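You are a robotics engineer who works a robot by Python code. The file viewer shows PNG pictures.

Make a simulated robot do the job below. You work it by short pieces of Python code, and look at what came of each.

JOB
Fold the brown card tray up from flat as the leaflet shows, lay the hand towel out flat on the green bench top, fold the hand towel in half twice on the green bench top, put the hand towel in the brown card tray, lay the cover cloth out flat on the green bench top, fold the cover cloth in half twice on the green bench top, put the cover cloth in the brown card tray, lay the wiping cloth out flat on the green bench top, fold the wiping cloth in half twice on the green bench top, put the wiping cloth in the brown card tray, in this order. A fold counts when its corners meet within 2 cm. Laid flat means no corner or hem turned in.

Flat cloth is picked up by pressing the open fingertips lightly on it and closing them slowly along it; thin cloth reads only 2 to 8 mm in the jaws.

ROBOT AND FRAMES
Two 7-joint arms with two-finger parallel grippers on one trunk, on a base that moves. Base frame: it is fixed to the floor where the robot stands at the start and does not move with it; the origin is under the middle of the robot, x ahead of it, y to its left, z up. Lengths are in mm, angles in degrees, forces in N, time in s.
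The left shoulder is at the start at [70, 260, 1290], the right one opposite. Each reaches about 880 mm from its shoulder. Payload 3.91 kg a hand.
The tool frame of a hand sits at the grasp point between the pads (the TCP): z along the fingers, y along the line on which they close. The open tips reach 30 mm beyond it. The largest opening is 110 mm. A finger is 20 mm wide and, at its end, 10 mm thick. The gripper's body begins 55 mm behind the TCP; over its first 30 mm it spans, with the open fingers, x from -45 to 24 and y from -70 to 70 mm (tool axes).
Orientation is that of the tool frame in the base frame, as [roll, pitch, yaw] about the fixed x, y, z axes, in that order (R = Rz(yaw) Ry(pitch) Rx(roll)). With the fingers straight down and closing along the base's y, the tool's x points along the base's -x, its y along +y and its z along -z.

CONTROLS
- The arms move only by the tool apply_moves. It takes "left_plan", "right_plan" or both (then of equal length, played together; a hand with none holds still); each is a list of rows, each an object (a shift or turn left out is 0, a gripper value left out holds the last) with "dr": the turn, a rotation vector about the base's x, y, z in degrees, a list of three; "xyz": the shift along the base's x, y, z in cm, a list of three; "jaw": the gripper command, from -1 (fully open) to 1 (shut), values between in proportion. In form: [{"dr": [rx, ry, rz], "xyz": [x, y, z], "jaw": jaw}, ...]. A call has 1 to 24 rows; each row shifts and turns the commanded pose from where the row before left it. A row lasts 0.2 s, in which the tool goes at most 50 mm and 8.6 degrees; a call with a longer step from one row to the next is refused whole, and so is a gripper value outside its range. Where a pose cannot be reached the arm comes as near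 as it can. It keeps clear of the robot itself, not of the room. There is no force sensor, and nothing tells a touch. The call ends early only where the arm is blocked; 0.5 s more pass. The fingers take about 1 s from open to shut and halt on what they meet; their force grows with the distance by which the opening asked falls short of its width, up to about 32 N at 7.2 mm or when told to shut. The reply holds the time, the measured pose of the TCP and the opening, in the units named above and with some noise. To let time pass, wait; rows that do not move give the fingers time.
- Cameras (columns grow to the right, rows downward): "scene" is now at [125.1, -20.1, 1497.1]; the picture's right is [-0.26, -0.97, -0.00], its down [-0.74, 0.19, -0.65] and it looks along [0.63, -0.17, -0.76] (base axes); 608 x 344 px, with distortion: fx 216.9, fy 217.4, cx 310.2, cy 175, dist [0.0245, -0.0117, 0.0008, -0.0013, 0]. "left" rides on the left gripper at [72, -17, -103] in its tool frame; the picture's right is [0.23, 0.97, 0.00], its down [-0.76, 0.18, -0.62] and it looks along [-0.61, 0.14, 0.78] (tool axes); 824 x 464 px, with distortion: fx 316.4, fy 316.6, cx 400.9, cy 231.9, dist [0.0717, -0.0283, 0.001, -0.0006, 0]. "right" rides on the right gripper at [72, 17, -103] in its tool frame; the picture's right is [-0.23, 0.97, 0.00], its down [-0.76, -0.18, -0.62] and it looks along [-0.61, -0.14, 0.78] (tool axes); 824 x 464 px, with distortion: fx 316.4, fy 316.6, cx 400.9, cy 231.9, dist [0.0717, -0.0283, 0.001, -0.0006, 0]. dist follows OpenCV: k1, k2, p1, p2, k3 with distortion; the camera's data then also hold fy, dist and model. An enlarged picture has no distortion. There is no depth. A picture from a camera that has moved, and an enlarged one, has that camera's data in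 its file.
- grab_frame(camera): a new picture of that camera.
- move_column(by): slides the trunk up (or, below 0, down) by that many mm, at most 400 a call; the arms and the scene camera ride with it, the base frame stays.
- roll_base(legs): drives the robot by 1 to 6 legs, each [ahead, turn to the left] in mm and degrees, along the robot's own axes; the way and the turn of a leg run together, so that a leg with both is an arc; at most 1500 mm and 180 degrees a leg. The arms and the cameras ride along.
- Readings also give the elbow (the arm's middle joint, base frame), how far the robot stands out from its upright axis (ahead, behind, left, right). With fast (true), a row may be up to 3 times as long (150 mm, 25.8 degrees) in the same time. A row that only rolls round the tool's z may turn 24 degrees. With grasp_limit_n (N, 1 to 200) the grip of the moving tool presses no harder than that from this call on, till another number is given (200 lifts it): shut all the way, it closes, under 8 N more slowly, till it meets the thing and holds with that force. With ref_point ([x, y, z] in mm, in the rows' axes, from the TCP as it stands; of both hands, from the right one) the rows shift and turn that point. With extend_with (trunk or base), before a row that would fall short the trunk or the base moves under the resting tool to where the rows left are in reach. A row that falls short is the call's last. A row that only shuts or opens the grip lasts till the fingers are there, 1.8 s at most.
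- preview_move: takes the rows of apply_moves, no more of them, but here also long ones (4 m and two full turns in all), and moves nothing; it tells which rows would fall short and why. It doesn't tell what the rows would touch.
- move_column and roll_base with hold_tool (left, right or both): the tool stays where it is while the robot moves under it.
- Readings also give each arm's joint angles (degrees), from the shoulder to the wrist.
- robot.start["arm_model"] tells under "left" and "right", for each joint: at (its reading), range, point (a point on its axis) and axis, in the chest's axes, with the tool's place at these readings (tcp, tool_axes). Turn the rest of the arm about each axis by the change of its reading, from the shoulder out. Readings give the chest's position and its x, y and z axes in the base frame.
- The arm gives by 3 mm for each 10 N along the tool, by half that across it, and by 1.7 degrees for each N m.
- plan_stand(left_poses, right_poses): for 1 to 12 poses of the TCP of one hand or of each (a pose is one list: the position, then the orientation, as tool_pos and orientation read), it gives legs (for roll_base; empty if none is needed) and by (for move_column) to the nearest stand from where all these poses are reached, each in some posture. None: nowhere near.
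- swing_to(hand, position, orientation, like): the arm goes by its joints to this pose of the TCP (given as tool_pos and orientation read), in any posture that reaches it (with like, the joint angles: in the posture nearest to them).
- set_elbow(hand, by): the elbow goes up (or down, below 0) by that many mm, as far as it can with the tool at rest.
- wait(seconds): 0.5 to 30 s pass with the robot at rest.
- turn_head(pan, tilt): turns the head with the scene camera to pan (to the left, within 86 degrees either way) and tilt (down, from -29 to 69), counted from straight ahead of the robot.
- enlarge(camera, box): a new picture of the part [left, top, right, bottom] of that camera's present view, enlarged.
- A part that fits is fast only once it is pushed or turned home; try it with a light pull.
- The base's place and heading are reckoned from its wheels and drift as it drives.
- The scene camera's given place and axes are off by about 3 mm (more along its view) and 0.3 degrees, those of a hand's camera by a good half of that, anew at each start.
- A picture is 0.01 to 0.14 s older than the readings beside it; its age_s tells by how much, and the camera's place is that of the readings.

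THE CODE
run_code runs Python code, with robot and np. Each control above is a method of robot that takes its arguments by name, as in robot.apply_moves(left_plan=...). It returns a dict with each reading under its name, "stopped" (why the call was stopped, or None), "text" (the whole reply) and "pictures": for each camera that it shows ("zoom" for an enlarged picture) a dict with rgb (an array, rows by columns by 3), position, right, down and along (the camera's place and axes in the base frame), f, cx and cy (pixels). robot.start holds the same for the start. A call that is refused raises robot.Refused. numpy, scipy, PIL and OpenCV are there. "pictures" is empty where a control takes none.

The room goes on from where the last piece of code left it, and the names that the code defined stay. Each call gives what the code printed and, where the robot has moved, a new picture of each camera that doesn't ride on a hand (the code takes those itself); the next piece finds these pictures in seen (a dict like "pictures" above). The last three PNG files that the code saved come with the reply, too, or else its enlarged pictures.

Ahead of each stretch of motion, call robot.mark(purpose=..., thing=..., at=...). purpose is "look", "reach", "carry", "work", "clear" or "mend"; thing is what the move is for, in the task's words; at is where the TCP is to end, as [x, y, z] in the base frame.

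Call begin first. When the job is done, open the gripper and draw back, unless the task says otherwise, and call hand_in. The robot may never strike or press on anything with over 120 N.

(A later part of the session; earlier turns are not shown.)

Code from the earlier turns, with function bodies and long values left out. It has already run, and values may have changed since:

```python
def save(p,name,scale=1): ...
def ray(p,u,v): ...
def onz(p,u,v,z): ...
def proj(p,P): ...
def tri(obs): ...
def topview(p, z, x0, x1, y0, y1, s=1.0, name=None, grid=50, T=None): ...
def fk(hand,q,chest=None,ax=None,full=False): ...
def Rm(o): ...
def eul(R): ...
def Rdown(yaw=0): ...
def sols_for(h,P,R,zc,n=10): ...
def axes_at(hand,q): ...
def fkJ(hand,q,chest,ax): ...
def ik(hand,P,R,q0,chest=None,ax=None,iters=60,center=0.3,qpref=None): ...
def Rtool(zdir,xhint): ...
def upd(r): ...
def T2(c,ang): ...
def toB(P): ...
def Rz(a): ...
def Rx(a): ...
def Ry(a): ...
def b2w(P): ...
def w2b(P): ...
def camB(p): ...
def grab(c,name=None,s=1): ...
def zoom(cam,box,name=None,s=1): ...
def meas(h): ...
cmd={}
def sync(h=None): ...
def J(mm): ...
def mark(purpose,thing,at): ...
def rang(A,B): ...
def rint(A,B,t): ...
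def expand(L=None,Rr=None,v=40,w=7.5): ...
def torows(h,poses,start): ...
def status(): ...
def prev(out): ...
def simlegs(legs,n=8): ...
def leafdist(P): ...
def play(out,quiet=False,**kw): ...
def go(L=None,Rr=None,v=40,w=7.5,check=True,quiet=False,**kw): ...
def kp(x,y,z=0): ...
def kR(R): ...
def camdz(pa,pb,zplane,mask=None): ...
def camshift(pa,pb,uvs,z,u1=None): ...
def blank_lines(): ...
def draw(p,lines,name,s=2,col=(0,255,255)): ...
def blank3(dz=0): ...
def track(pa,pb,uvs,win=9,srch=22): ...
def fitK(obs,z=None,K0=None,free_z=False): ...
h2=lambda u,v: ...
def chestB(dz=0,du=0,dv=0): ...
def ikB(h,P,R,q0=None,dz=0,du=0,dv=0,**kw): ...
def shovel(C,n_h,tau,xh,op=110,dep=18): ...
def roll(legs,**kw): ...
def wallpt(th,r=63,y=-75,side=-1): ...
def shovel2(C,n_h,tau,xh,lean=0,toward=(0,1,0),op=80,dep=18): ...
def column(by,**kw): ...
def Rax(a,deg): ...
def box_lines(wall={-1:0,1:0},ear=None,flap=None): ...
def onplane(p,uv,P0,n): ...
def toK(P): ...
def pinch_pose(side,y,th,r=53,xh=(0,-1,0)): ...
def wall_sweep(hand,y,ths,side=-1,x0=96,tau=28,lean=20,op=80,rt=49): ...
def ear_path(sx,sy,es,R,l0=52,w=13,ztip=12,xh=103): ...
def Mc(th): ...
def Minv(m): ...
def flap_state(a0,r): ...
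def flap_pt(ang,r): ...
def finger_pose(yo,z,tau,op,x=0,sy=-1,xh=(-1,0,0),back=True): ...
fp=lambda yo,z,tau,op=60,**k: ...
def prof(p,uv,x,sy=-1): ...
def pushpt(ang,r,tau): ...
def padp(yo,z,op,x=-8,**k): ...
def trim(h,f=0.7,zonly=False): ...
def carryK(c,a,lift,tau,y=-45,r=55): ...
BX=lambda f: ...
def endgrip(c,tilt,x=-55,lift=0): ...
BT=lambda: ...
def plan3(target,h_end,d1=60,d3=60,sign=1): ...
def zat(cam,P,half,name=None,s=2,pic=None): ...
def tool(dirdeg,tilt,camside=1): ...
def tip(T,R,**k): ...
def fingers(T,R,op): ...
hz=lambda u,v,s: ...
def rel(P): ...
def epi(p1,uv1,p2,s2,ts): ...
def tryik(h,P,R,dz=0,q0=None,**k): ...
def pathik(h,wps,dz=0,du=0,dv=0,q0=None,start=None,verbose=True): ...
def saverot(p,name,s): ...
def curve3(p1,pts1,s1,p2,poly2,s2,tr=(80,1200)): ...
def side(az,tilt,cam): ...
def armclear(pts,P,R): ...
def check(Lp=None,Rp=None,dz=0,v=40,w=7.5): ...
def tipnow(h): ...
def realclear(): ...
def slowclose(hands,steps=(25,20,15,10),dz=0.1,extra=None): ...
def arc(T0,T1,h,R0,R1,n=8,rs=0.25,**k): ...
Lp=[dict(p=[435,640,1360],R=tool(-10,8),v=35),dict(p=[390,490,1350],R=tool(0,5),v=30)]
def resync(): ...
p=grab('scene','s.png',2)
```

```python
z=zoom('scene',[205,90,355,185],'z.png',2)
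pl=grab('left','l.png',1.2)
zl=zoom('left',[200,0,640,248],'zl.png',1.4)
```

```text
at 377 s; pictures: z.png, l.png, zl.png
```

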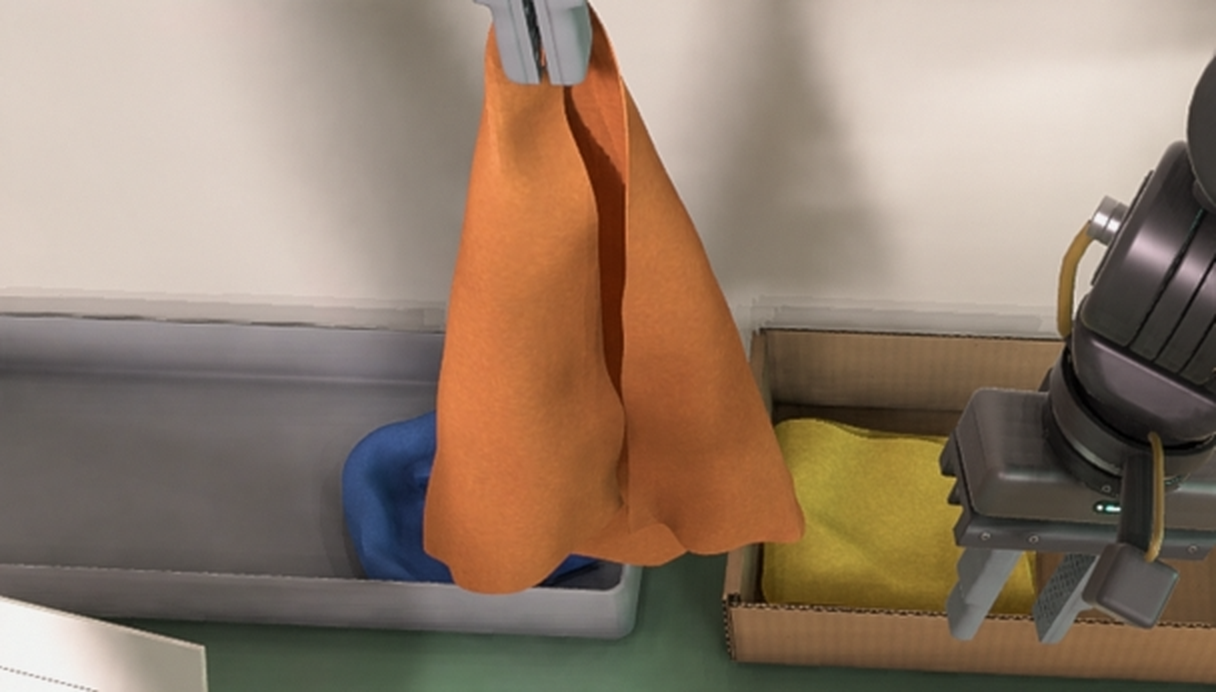

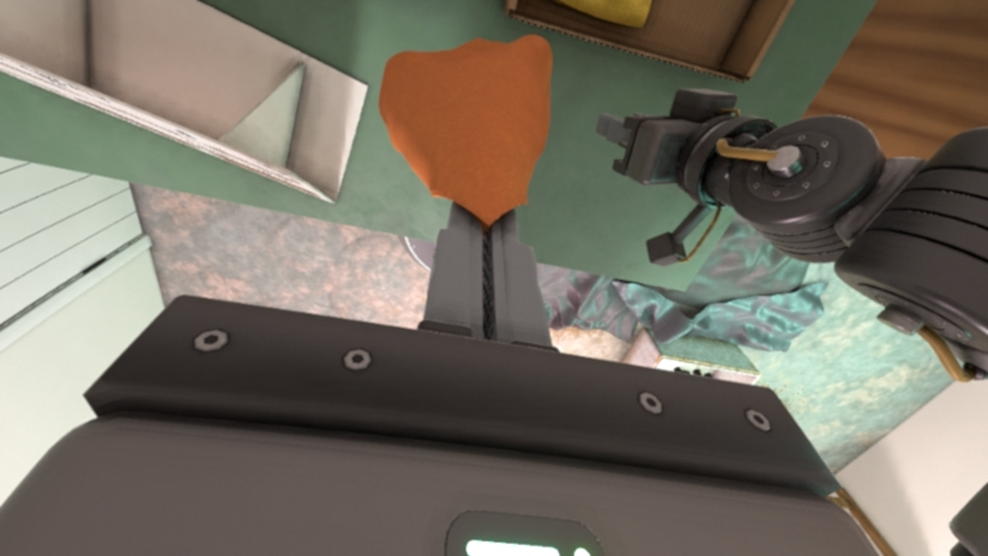

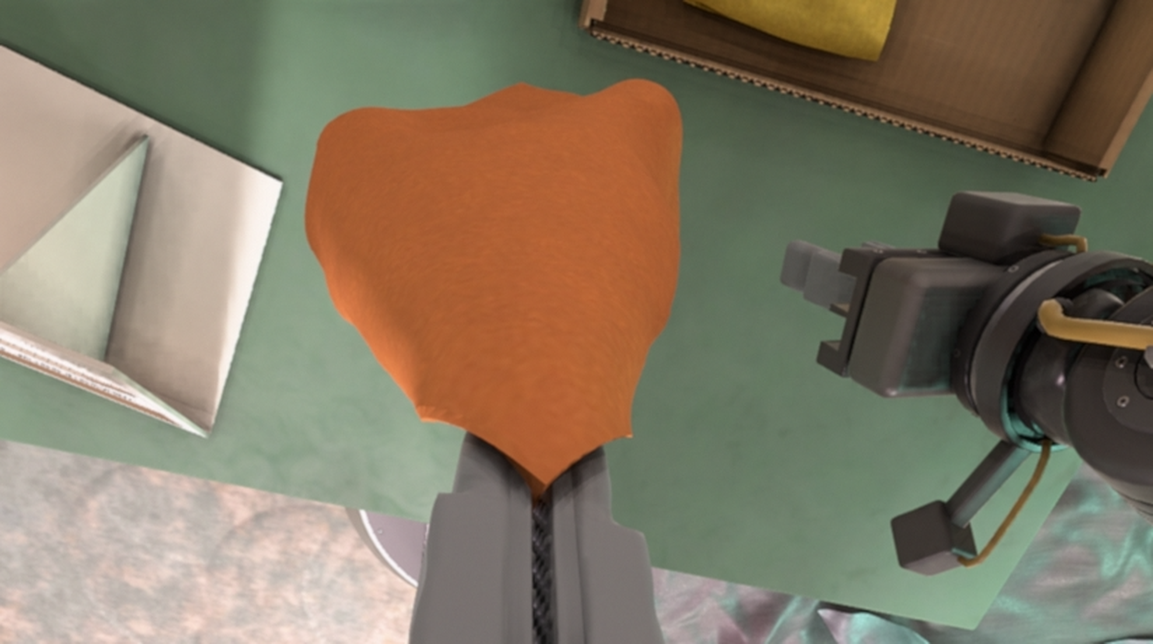

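```python
Rp=[dict(p=[200,280,1050],R=rint(cmd['right'][1],tool(60,84,-1),.5),j=J(36)),dict(p=[150,290,1060],R=tool(60,84,-1))]
check(None,Rp)
mark('reach','cover cloth',[150,290,1060])
go(Rr=Rp,w=8.2); realclear()
pr=grab('right','r.png',1.2)
z=zoom('scene',[245,135,315,178],'z.png',2)
zr=zat('right',[280,480,1070],130,'zr.png',1.4,pic=pr)
```

```text
right rows 14 err 0 margin 18 leaf 281 shelf 67 bodyz 975 q [17, 49, -74, 119, 15, 1, 32] elb [ -61. -144. 1172.]
every row is in reach
left at [ 266.2  482.4 1349.5] err [-3.5 -1.2  1.1] ang 0.2 open 1.8 q [128, 11, -110, 100, -70, 29, -4] elb [ 118.  694. 1648.]
right at [ 146.8  291.4 1063.1] err [-3.2  1.4  3.1] ang 0.6 open 36.2 q [25, 51, -87, 119, 24, 0, 33] elb [ -39. -147. 1188.]
left leaf/shelf/bodyz [ 267.  615. 1400.]
right leaf/shelf/bodyz [320. 183. 977.]
at 381 s; pictures: scene, r.png, z.png, zr.png
```

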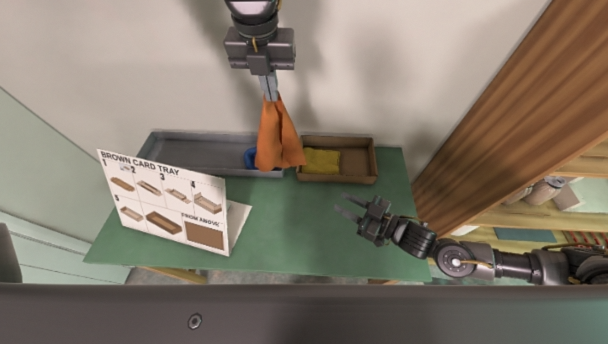

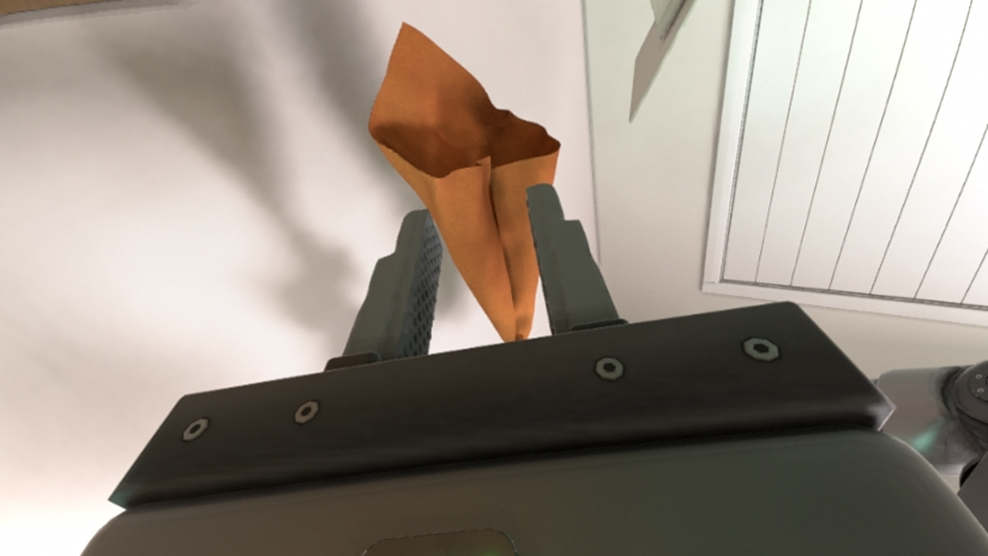

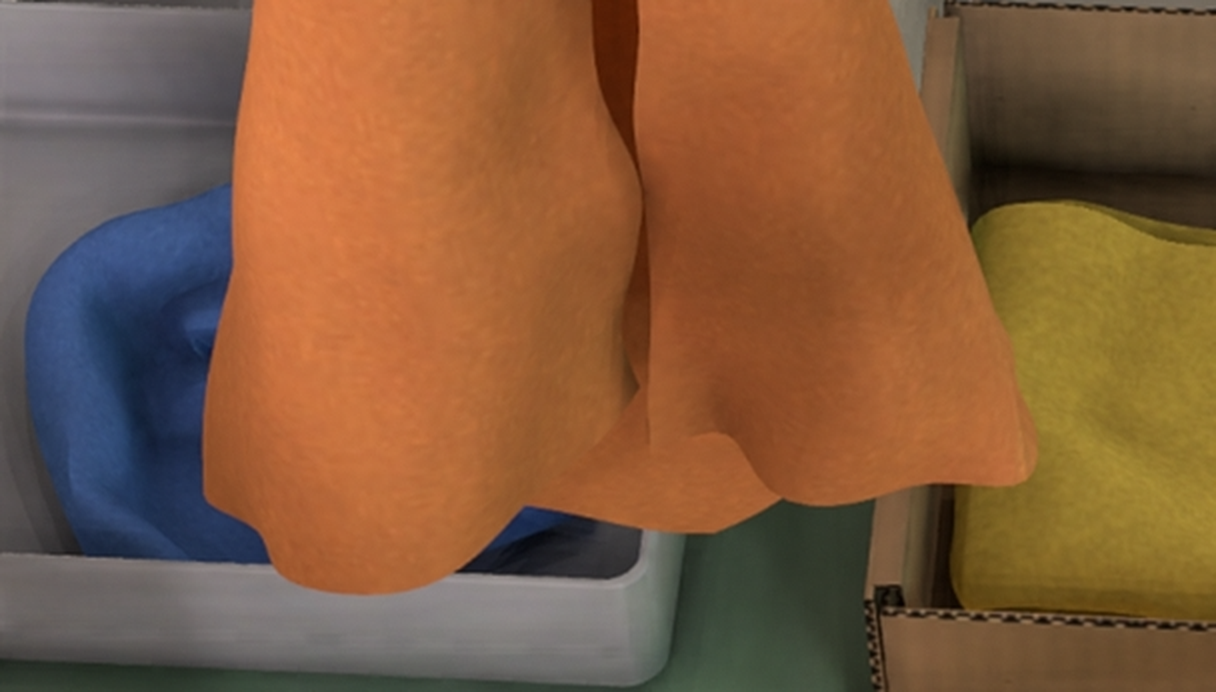

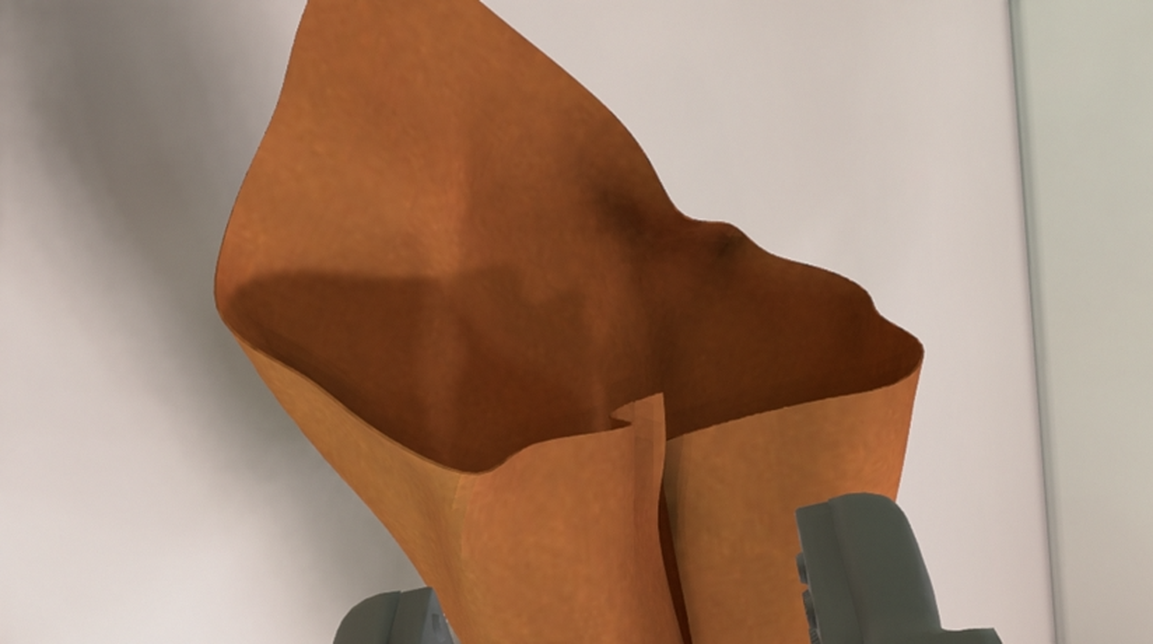

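```python
print('B',*tri([(z,*hz(650,447,2)),(zr,*hz(662,394,1.4))]))
bot=curve3(z,[(690,438),(725,433),(755,470),(785,498),(850,505),(940,485),(1030,478)],2,zr,[(662,394),(640,400),(612,415),(630,427),(590,433),(540,442),(505,460),(480,472),(440,465),(380,425),(300,365),(220,310)],1.4,tr=(550,850))
print('up'); up=curve3(z,[(650,400),(651,330),(647,240),(636,120)],2,zr,[(662,394),(665,450),(659,520),(668,580),(680,640)],1.4,tr=(550,850))
print('A bottom'); bA=curve3(z,[(638,390),(600,435),(525,505),(460,570),(370,594)],2,zr,[(620,455),(668,440),(720,423),(800,403),(880,387),(922,360)],1.4,tr=(550,850))
print(tipnow('left'))
```

```text
B [ 263.9  483.1 1090.9] [1.0, 1.0]
(690, 438) [ 267.8  475.4 1090.2] 0.2
(725, 433) [ 267.2  468.4 1092.9] 0.4
(755, 470) [ 262.2  462.6 1088.4] 0.3
(785, 498) [ 256.7  456.5 1087.3] 0.3
(850, 505) [ 257.3  444.4 1084.9] 0.3
(940, 485) [ 264.3  428.  1082.7] 0.3
(1030, 478) [ 269.9  411.2 1078.2] 0.2
up
(650, 400) [ 265.   481.  1105.5] 0.4
(651, 330) [ 269.2  479.7 1121.1] 0.3
(647, 240) [ 269.3  477.6 1146.7] 0.3
(636, 120) [ 284.   479.6 1161.6] 32.1
A bottom
(638, 390) [ 269.5  484.1 1102.5] 0.7
(600, 435) [ 259.3  490.1 1101.8] 0.6
(525, 505) [ 243.   501.9 1101.5] 0.6
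(460, 570) [ 228.1  511.7 1101.7] 0.6
(370, 594) [ 221.9  527.  1102.2] 0.7
[ 272.4  483.5 1318.5]
at 381 s; pictures: none, as the robot has not moved
```

```python
RLp=tool(-78,48,-1)
Lp=[dict(p=[280,440,1355],R=Rz(55)@tool(0,-12)),dict(p=[275,400,1345],R=RLp)]
Rp=[dict(p=[120,290,1065],R=tool(45,86,-1)),dict(p=[105,320,1070],R=tool(25,90,-1))]
check(Lp,Rp)
mark('reach','cover cloth',[105,320,1070])
go(Lp,Rp,w=7); realclear()
robot.wait(seconds=1.5)
pr=grab('right','r.png',1.2)
z=zoom('scene',[235,90,385,190],'z.png',2)
zr=zat('right',[275,410,1090],150,'zr.png',1.4,pic=pr)
```

```text
left rows 16 err 0 margin 15 leaf 253 shelf 590 bodyz 1338 q [101, 29, -86, 110, -47, 8, 99] elb [ 149.  813. 1494.]
right rows 16 err 0 margin 19 leaf 306 shelf 191 bodyz 975 q [-10, 25, -69, 123, 49, -3, -4] elb [-203.  -17. 1074.]
every row is in reach
left at [ 269.8  399.4 1346.2] err [-5.2 -0.6  1.2] ang 0.2 open 1.8 q [100, 29, -84, 110, -49, 8, 99] elb [ 148.  815. 1488.]
right at [ 101.1  320.2 1073.8] err [-3.9  0.2  3.8] ang 0.4 open 36.2 q [-2, 27, -82, 122, 60, -4, -4] elb [-158.  -24. 1078.]
left leaf/shelf/bodyz [ 253.  597. 1340.]
right leaf/shelf/bodyz [307. 336. 978.]
at 388 s; pictures: scene, r.png, z.png, zr.png
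```

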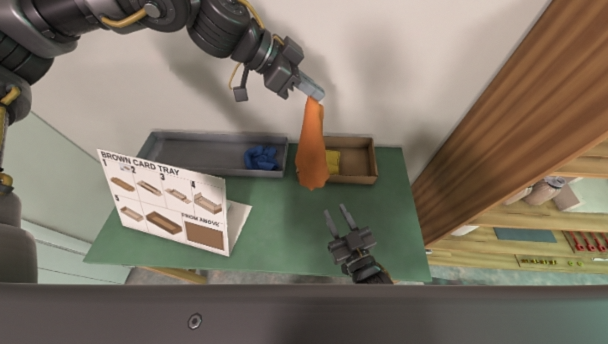

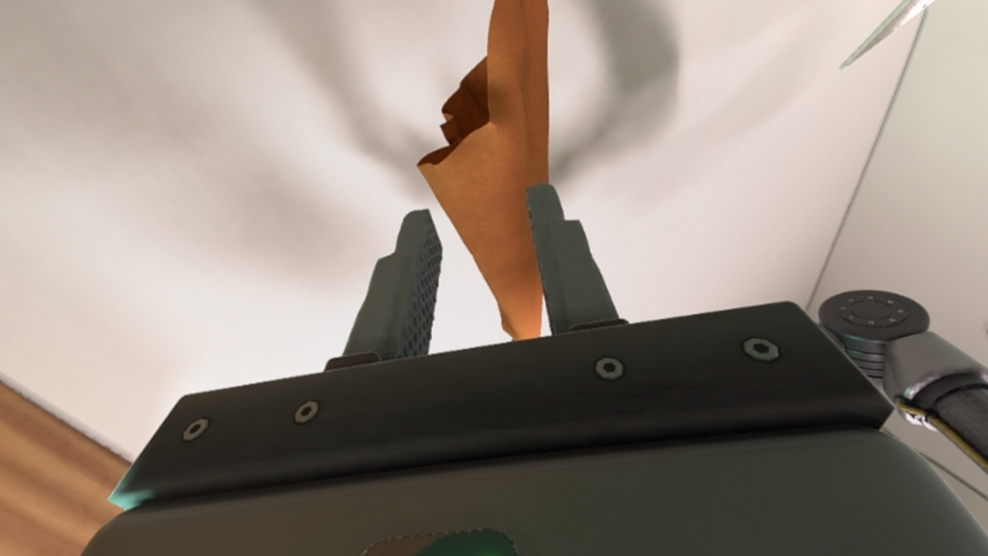

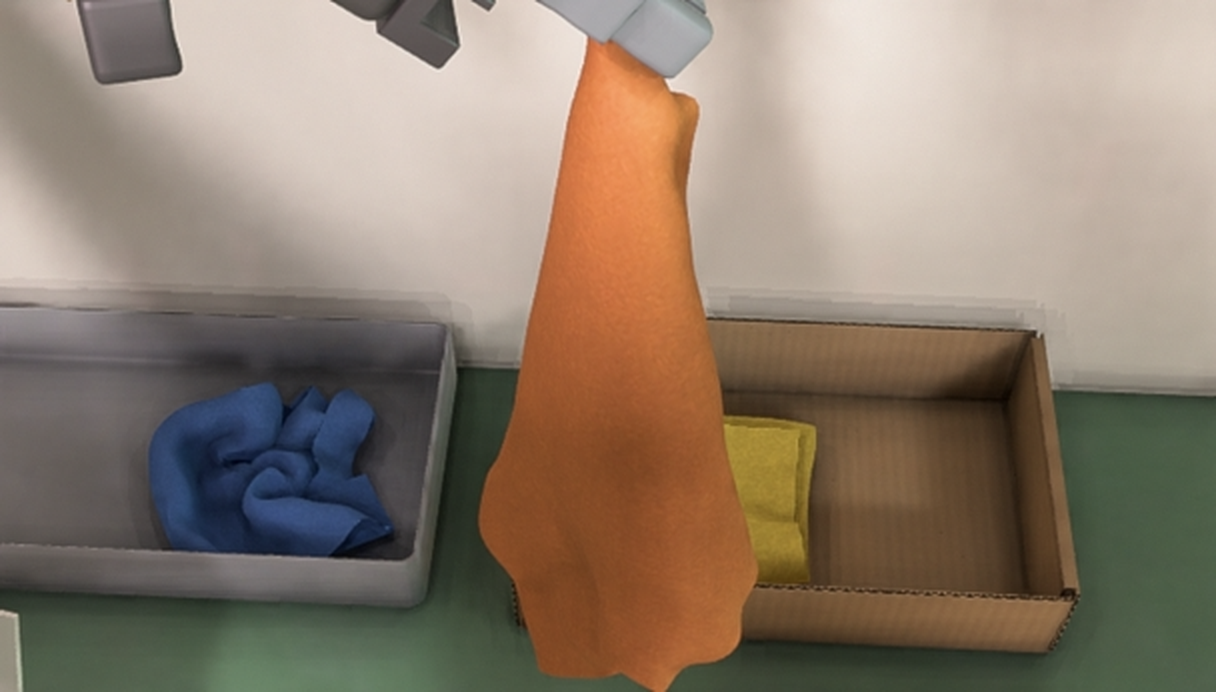

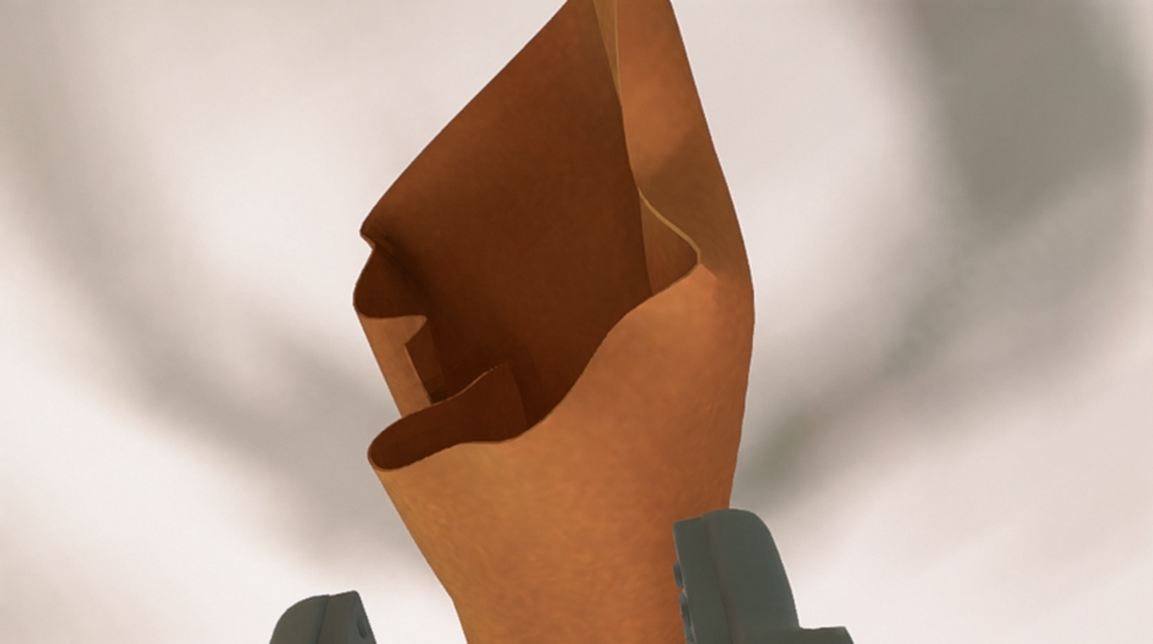

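```python
zr0=zoom('right',[330,70,460,150],'zr.png',1.4)
o,d=ray(zr,*hz(405,345,1.4)); print(o,d)
G=tipnow('left')+[-4,0,8]
for t in range(240,380,15): P=o+d*t; print(t,P.round(),np.linalg.norm(P-G).round())
for a,b in [((742,640),(372,462)),((757,575),(372,462)),((690,665),(480,442)),((540,672),(698,262))]: print(a,b,*tri([(z,*hz(*a,2)),(zr,*hz(*b,1.4))]))
```

```text
[   2.4  291.8 1000. ] [0.9 0.3 0.3]
240 [ 224.  354. 1067.] 272.0
255 [ 238.  358. 1071.] 265.0
270 [ 252.  362. 1075.] 259.0
285 [ 266.  365. 1079.] 254.0
300 [ 280.  369. 1083.] 250.0
315 [ 294.  373. 1088.] 246.0
330 [ 308.  377. 1092.] 243.0
345 [ 322.  381. 1096.] 241.0
360 [ 335.  385. 1100.] 241.0
375 [ 349.  389. 1104.] 240.0
(742, 640) (372, 462) [ 209.3  339.2 1078.6] [1.3, 1.3]
(757, 575) (372, 462) [ 234.3  339.  1088.8] [4.4, 4.4]
(690, 665) (480, 442) [ 197.6  358.4 1077.8] [4.0, 4.0]
(540, 672) (698, 262) [ 203.6  415.9 1064.8] [11.2, 11.2]
at 390 s; pictures: zr.png
```

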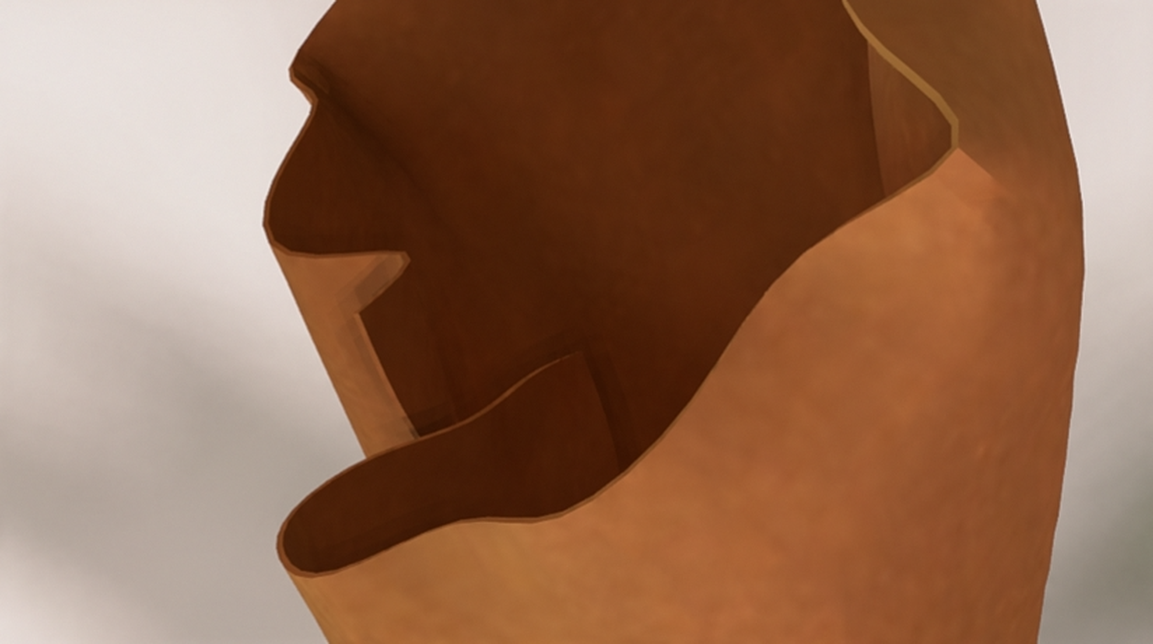

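```python
Rp=[dict(p=[215,265,1085],R=tool(58,90,-1),j=J(30))]
mark('reach','cover cloth',[272,362,1095])
go(Rr=Rp,v=30); realclear()
zr1=zoom('right',[270,0,590,181],'zr.png',1.4)
z=zoom('scene',[280,130,380,200],'z.png',2)
```

```text
left at [ 269.8  399.2 1346.1] err [-5.2 -0.8  1.1] ang 0.3 open 1.8 q [100, 29, -84, 110, -49, 8, 99] elb [ 148.  812. 1492.]
right at [ 214.   264.6 1088.1] err [-1.  -0.4  3.1] ang 0.4 open 30.2 q [29, 51, -82, 112, 24, 8, 42] elb [ -20. -151. 1200.]
left leaf/shelf/bodyz [ 254.  597. 1340.]
right leaf/shelf/bodyz [345. 164. 993.]
at 392 s; pictures: scene, zr.png, z.png
```

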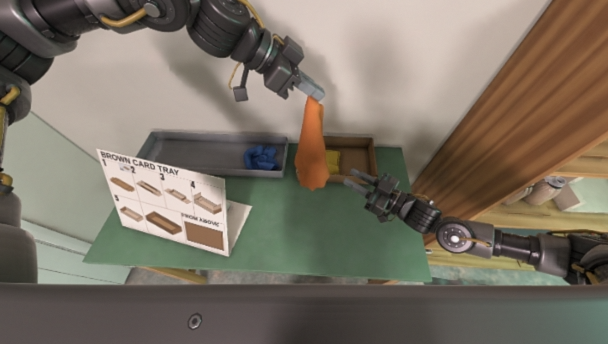

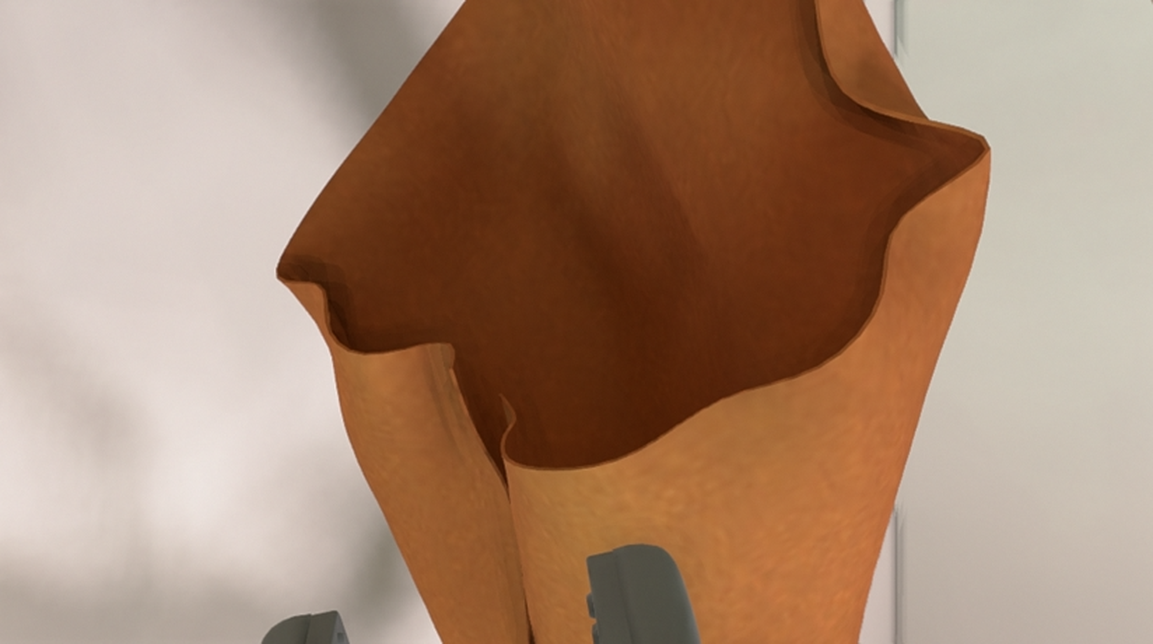

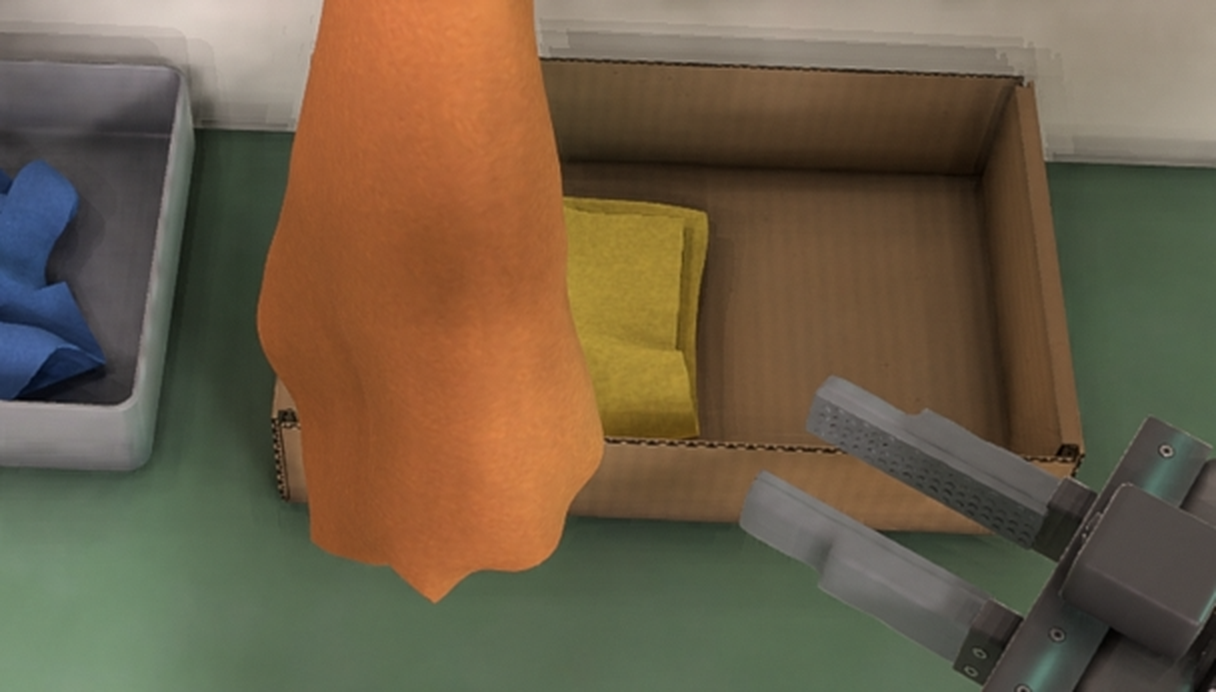

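```python
zr2=zoom('right',[370,80,450,140],'zr.png',1.2)
print('B',*tri([(zr0,*hz(357,314,1.4)),(zr1,*hz(452,364,1.4))]))
print('Bbend',*tri([(zr0,*hz(408,257,1.4)),(zr1,*hz(445,345,1.4))]))
print('A',*tri([(zr0,*hz(581,351,1.4)),(zr1,*hz(502,396,1.4))]))
print('far lobe',*tri([(zr0,*hz(292,72,1.4)),(zr1,*hz(278,272,1.4))]))
print('lobe2',*tri([(zr0,*hz(285,250,1.4)),(zr1,*hz(355,351,1.4))]))
print('near lobe',*tri([(zr0,*hz(280,555,1.4)),(zr1,*hz(508,460,1.4))]))
print('near lobe b',*tri([(zr0,*hz(460,520,1.4)),(zr1,*hz(720,399,1.4))]))
```

```text
B [ 281.4  368.8 1082.3] [0.6, 0.6]
Bbend [ 289.1  378.3 1081.4] [0.1, 0.1]
A [ 290.4  395.8 1098.7] [0.2, 0.2]
far lobe [ 331.1  383.2 1067.6] [1.2, 1.2]
lobe2 [ 304.2  369.1 1079.4] [0.9, 0.9]
near lobe [ 258.4  347.9 1093.2] [2.3, 2.3]
near lobe b [ 222.3  356.4 1084.7] [0.6, 0.6]
at 392 s; pictures: zr.png
```

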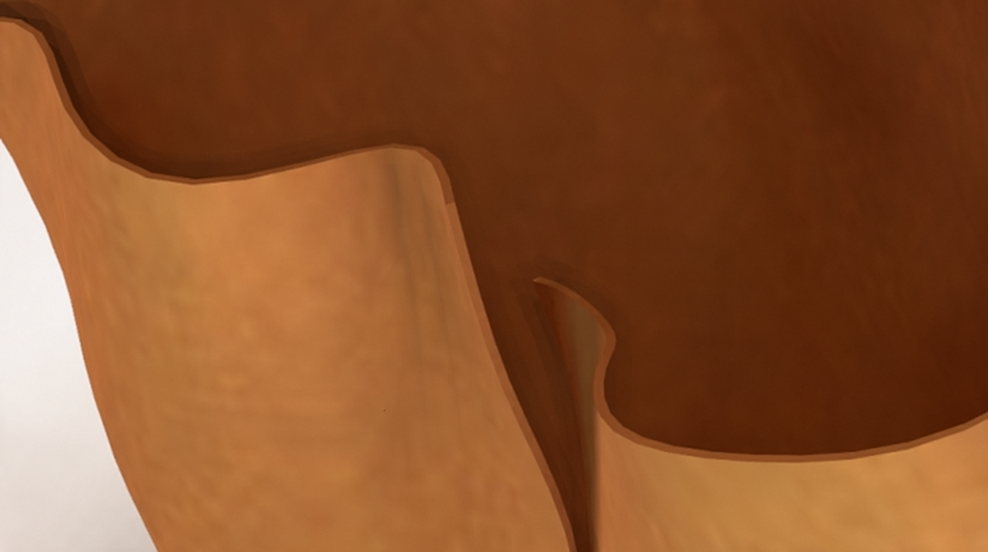

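```python
Rg=tool(54,98,-1); d=Rg[:,2]; T=np.array([292.8,383.6,1085])
go(Rr=[tip(T-d*60,Rg,j=J(18),v=25),tip(T,Rg,v=12)])
zr=zoom('right',[310,90,490,192],'zr.png',1.4)
z=zoom('scene',[280,130,380,200],'z.png',2)
```

```text
left at [ 270.  399. 1346.] err [-5. -1.  1.] ang 0.3 open 1.8 q [100, 29, -84, 110, -49, 8, 99] elb [ 148.  812. 1492.]
right at [ 272.   359.4 1084.3] err [-3.3 -0.2  3.5] ang 0.3 open 18.0 q [30, 32, -80, 98, 28, 8, 40] elb [  20.  -51. 1140.]
at 395 s; pictures: scene, zr.png, z.png
```

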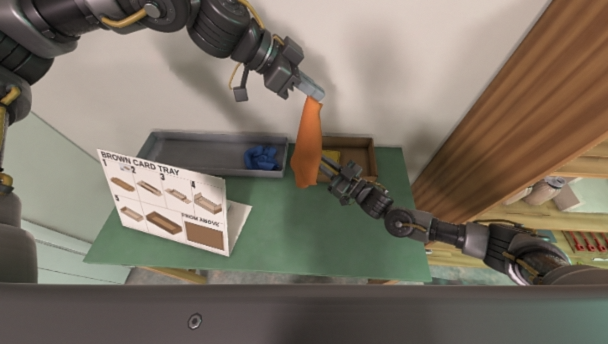

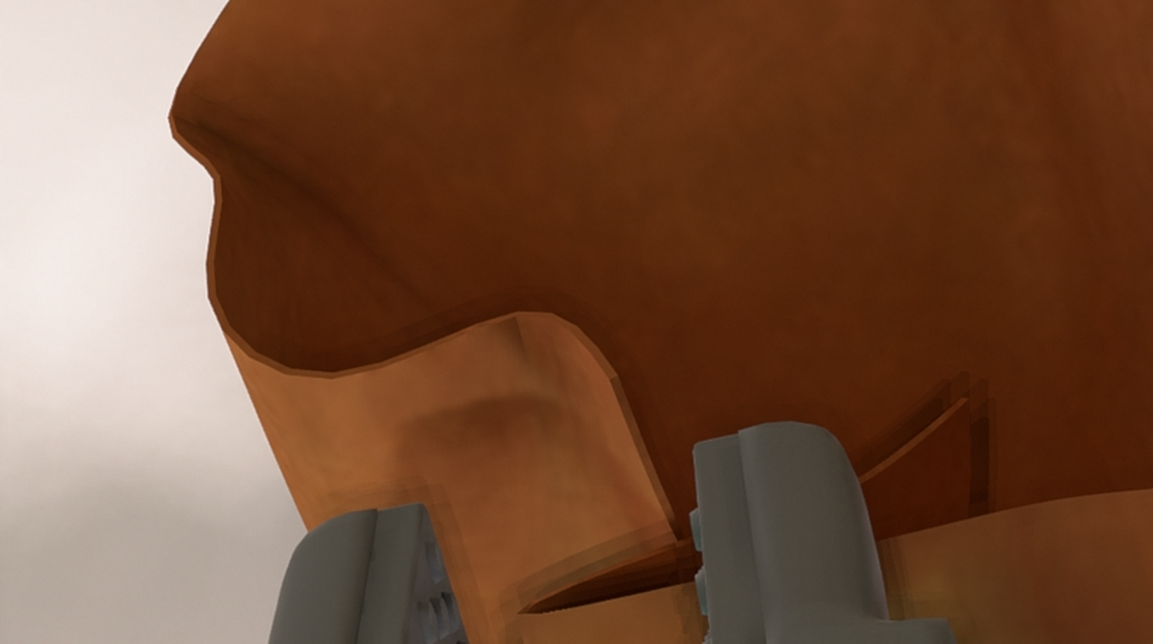

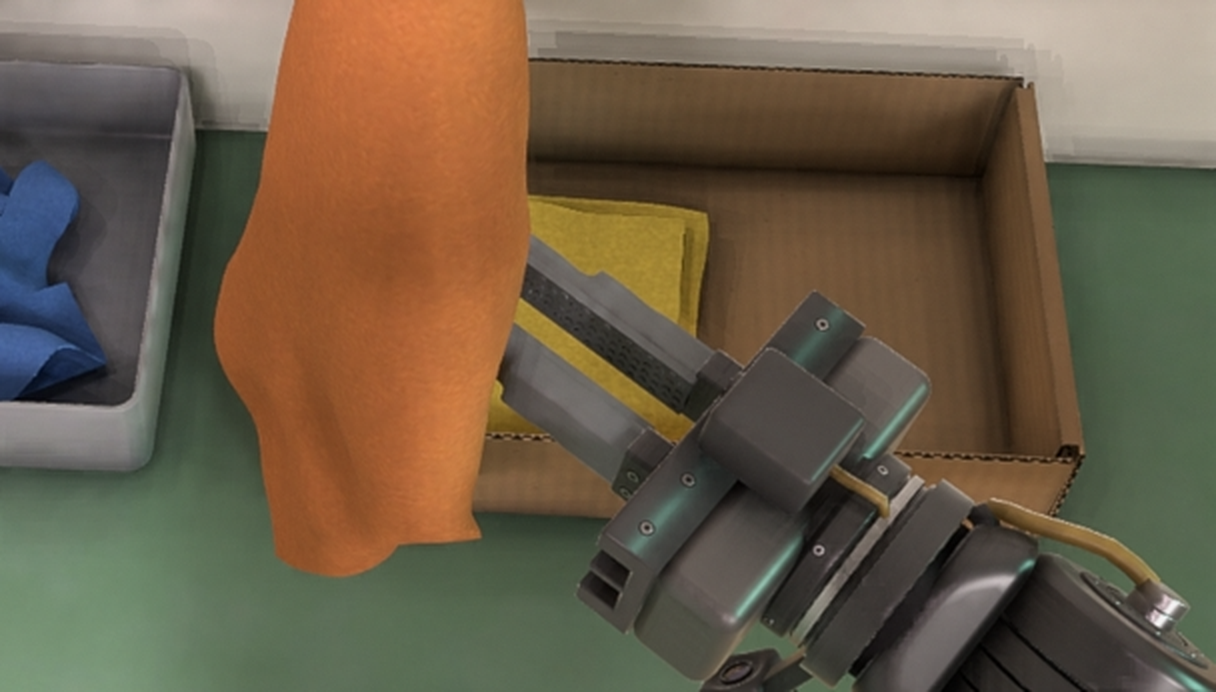

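```python
Pm,Rm_=meas('right')
def intool(P): return Rm_.T@(P-Pm)
for name,px,zz in [('B',(612,378),1082.5),('bend',(535,313),1081.5),('hem2',(330,376),1079.5),('A',(968,400),1099),('lobeA',(520,612),1094),('Bedge',(678,540),1100)]:
    print(name,[intool(onz(zr,*hz(*px,1.4),zz+k)).round(1) for k in(-2,0,2)])
for P in [(10,9,30),(10,-9,30),(-10,9,30),(-10,-9,30)]: print(P,((proj(zr,Pm+Rm_@np.array(P))[0]+.5)*1.4).round())
```

```text
B [array([10.4,  4.2, 45.1]), array([ 8.9,  3.9, 48.5]), array([ 7.4,  3.6, 52. ])]
bend [array([12.9, -1.5, 55. ]), array([11.4, -2. , 58.8]), array([ 9.9, -2.4, 62.5])]
hem2 [array([ 14. , -17.7,  48.7]), array([ 12.5, -18.6,  52.4]), array([ 11. , -19.4,  56.1])]
A [array([-4.3, 31.9, 58.8]), array([-5.9, 32.2, 62. ]), array([-7.4, 32.5, 65.2])]
lobeA [array([-2.6, -6.2, 35.5]), array([-4.2, -6.7, 38.3]), array([-5.8, -7.1, 41.2])]
Bedge [array([-6.7,  6. , 49.3]), array([-8.3,  5.8, 52.3]), array([-9.8,  5.6, 55.2])]
(10, 9, 30) [683. 458.]
(10, -9, 30) [438. 510.]
(-10, 9, 30) [734. 692.]
(-10, -9, 30) [507. 736.]
at 395 s; pictures: none, as the robot has not moved
```

```python
mark('mend','cover cloth',cmd['right'][0]+[0,0,-11])
go(Rr=[dict(d=[0,0,-11],v=5)],check=False)
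robot.wait(seconds=1.0)
zr=zoom('right',[310,90,490,192],'zr.png',1.4)
z=zoom('scene',[280,130,380,200],'z.png',2)
```

```text
left at [ 270.1  399.  1345.9] err [-4.9 -1.   0.9] ang 0.3 open 1.8 q [100, 29, -84, 110, -49, 8, 99] elb [ 148.  812. 1492.]
right at [ 272.1  359.  1072. ] err [-3.2 -0.6  2.2] ang 0.3 open 18.0 q [30, 32, -80, 96, 28, 10, 40] elb [  17.  -47. 1134.]
at 398 s; pictures: scene, zr.png, z.png
```

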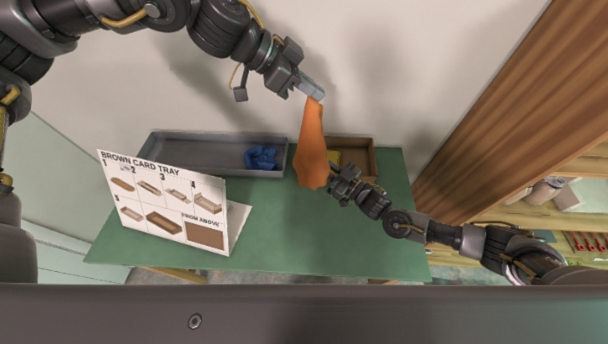

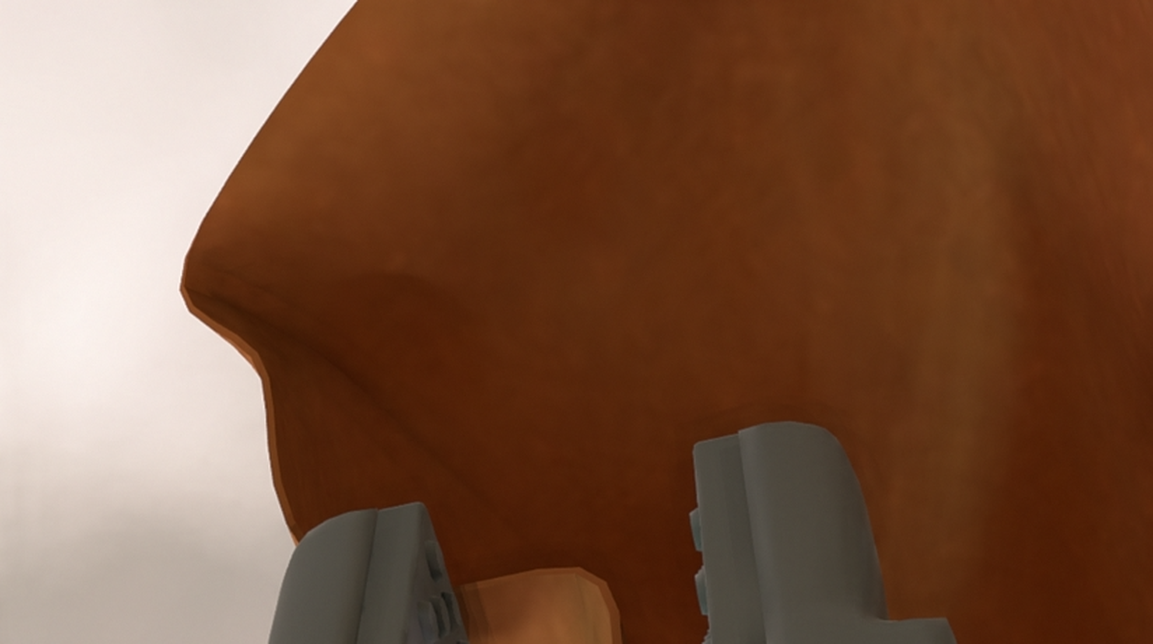

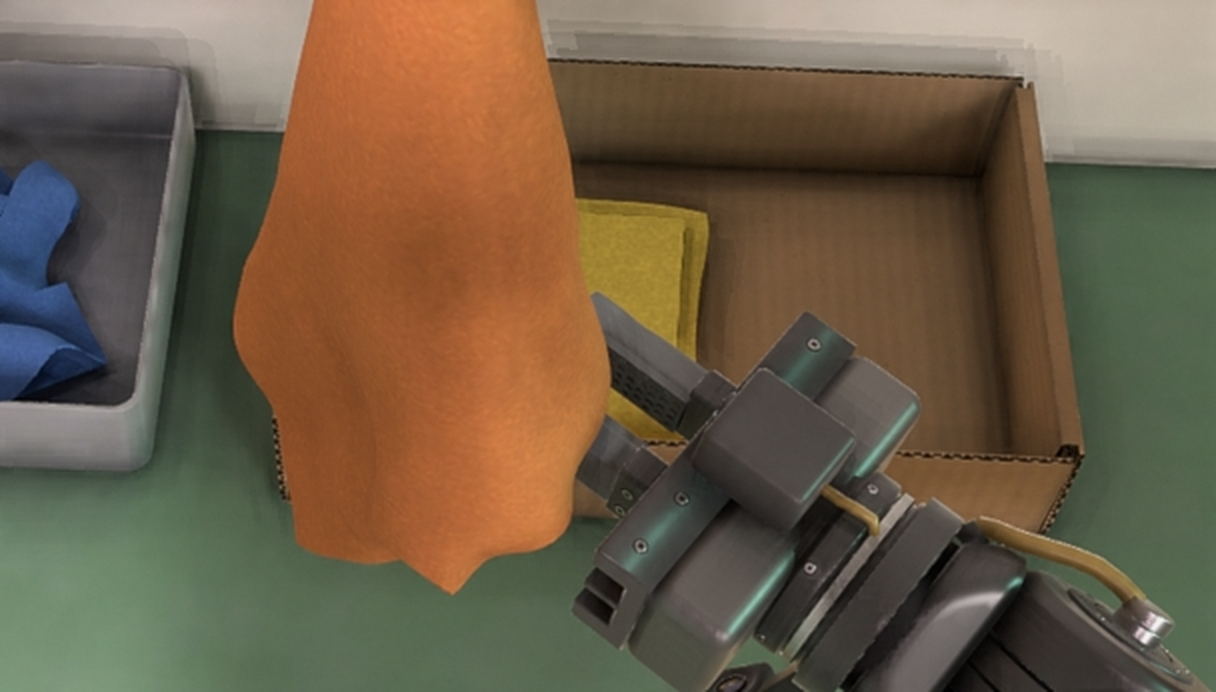

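```python
upd(robot.grab_frame(camera='scene')) if False else None
zr=zoom('right',[320,150,490,260],'zr.png',1.4)
Pm,Rm_=meas('right')
cs=[[Pm+Rm_@np.array(P) for P in [(10,s*9,0),(10,s*9,30),(-10,s*9,30),(-10,s*9,0)]] for s in(1,-1)]
draw(zr,cs,'zr.png',1.4)
```

```text
at 400 s; pictures: zr.png
```

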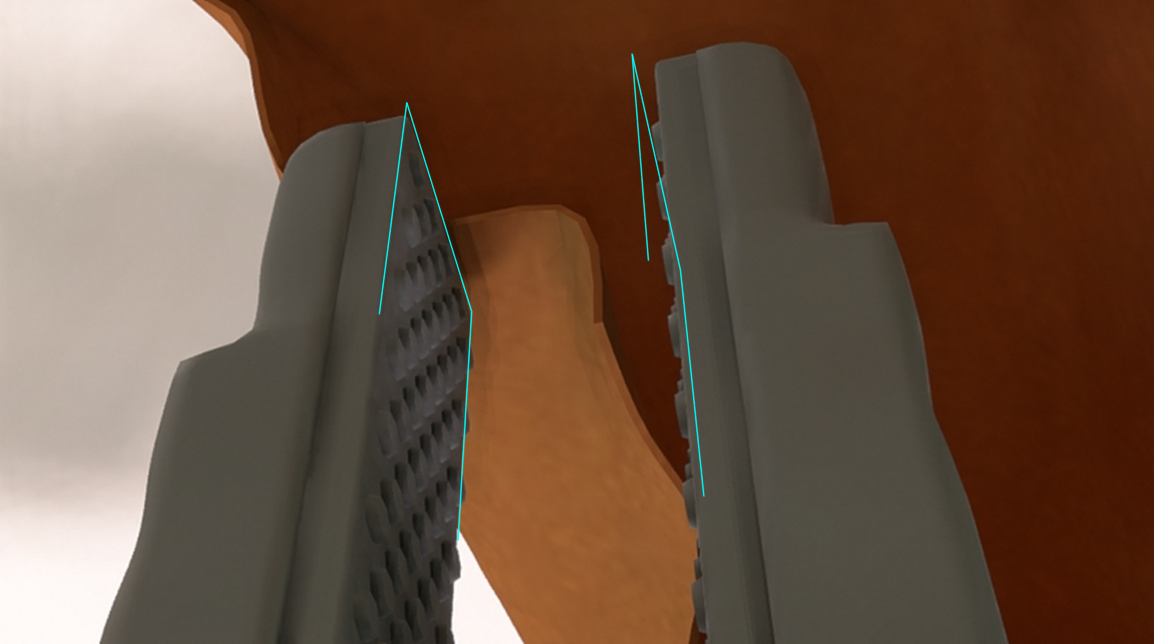

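```python
for name,px,zz in [('B',(598,323),1082.5),('bend',(565,207),1081.5)]:
    print(name,[intool(onz(zr,*hz(*px,1.4),zz+k)).round(1) for k in(-2,0,2)])
go(Rr=[dict(d=[0,0,13],v=5)],check=False)
Pm,Rm_=meas('right')
zr=zoom('right',[320,130,490,260],None)
cs=[[Pm+Rm_@np.array(P) for P in [(10,s*9,0),(10,s*9,30),(-10,s*9,30),(-10,s*9,0)]] for s in(1,-1)]
draw(zr,cs,'zr.png',1.4)
```

```text
B [array([-5.9,  2.6, 18.2]), array([-7.6,  2.3, 20.7]), array([-9.2,  2. , 23.3])]
bend [array([-3. ,  0.8, 31.7]), array([-4.6,  0.4, 34.5]), array([-6.2,  0.1, 37.4])]
left at [ 270.2  399.2 1345.9] err [-4.8 -0.8  0.9] ang 0.3 open 1.8 q [100, 29, -84, 110, -49, 8, 99] elb [ 148.  812. 1492.]
right at [ 273.4  359.2 1085.9] err [-1.9 -0.3  3.1] ang 0.2 open 18.0 q [31, 33, -81, 98, 28, 8, 40] elb [  23.  -49. 1144.]
at 401 s; pictures: scene, zr.png
```

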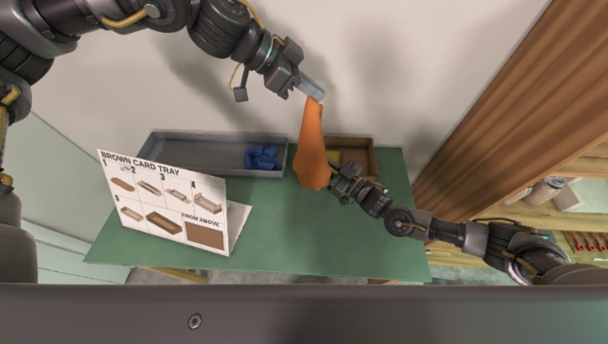

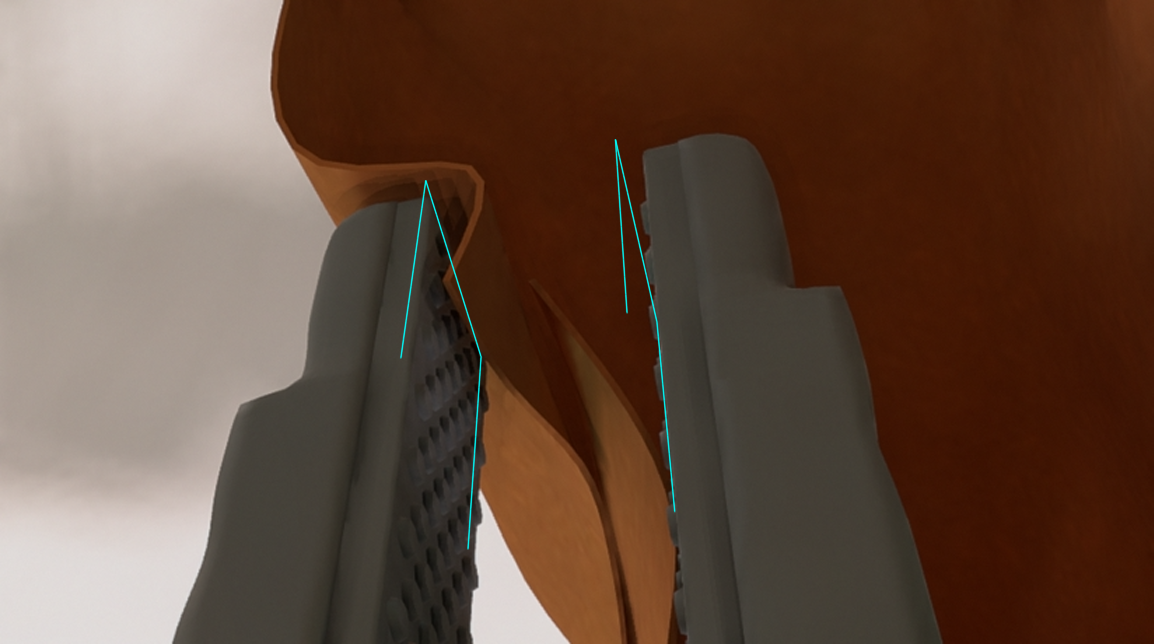

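```python
d=cmd['right'][1][:,2]
go(Rr=[dict(d=d*3,j=1,n=2),dict(j=1)],check=False)
zr=zoom('right',[320,130,490,260],'zr0.png',1.2)
mark('work','cover cloth',[270,170,1240])
go(Rr=[dict(d=[-15,-60,22],R=tool(62,82,-1),v=15)])
z=zoom('scene',[270,90,400,200],'z.png',1.6)
zr=zoom('right',[220,20,600,260],'zr.png',1.3)
```

```text
left at [ 270.2  399.2 1345.9] err [-4.8 -0.8  0.9] ang 0.3 open 1.8 q [100, 29, -84, 110, -49, 8, 99] elb [ 148.  812. 1492.]
right at [ 274.4  362.2 1085.9] err [-2.6  0.2  2.7] ang 0.2 open 2.4 q [31, 32, -81, 98, 28, 7, 40] elb [  25.  -46. 1141.]
left at [ 270.   399.1 1345.9] err [-5.  -0.9  0.9] ang 0.3 open 1.8 q [100, 29, -84, 110, -49, 8, 99] elb [ 150.  814. 1489.]
right at [ 258.7  300.3 1108.7] err [-3.3 -1.7  3.5] ang 0.3 open 2.4 q [41, 48, -82, 112, 10, -1, 50] elb [  40. -131. 1223.]
at 405 s; pictures: scene, zr0.png, z.png, zr.png
```

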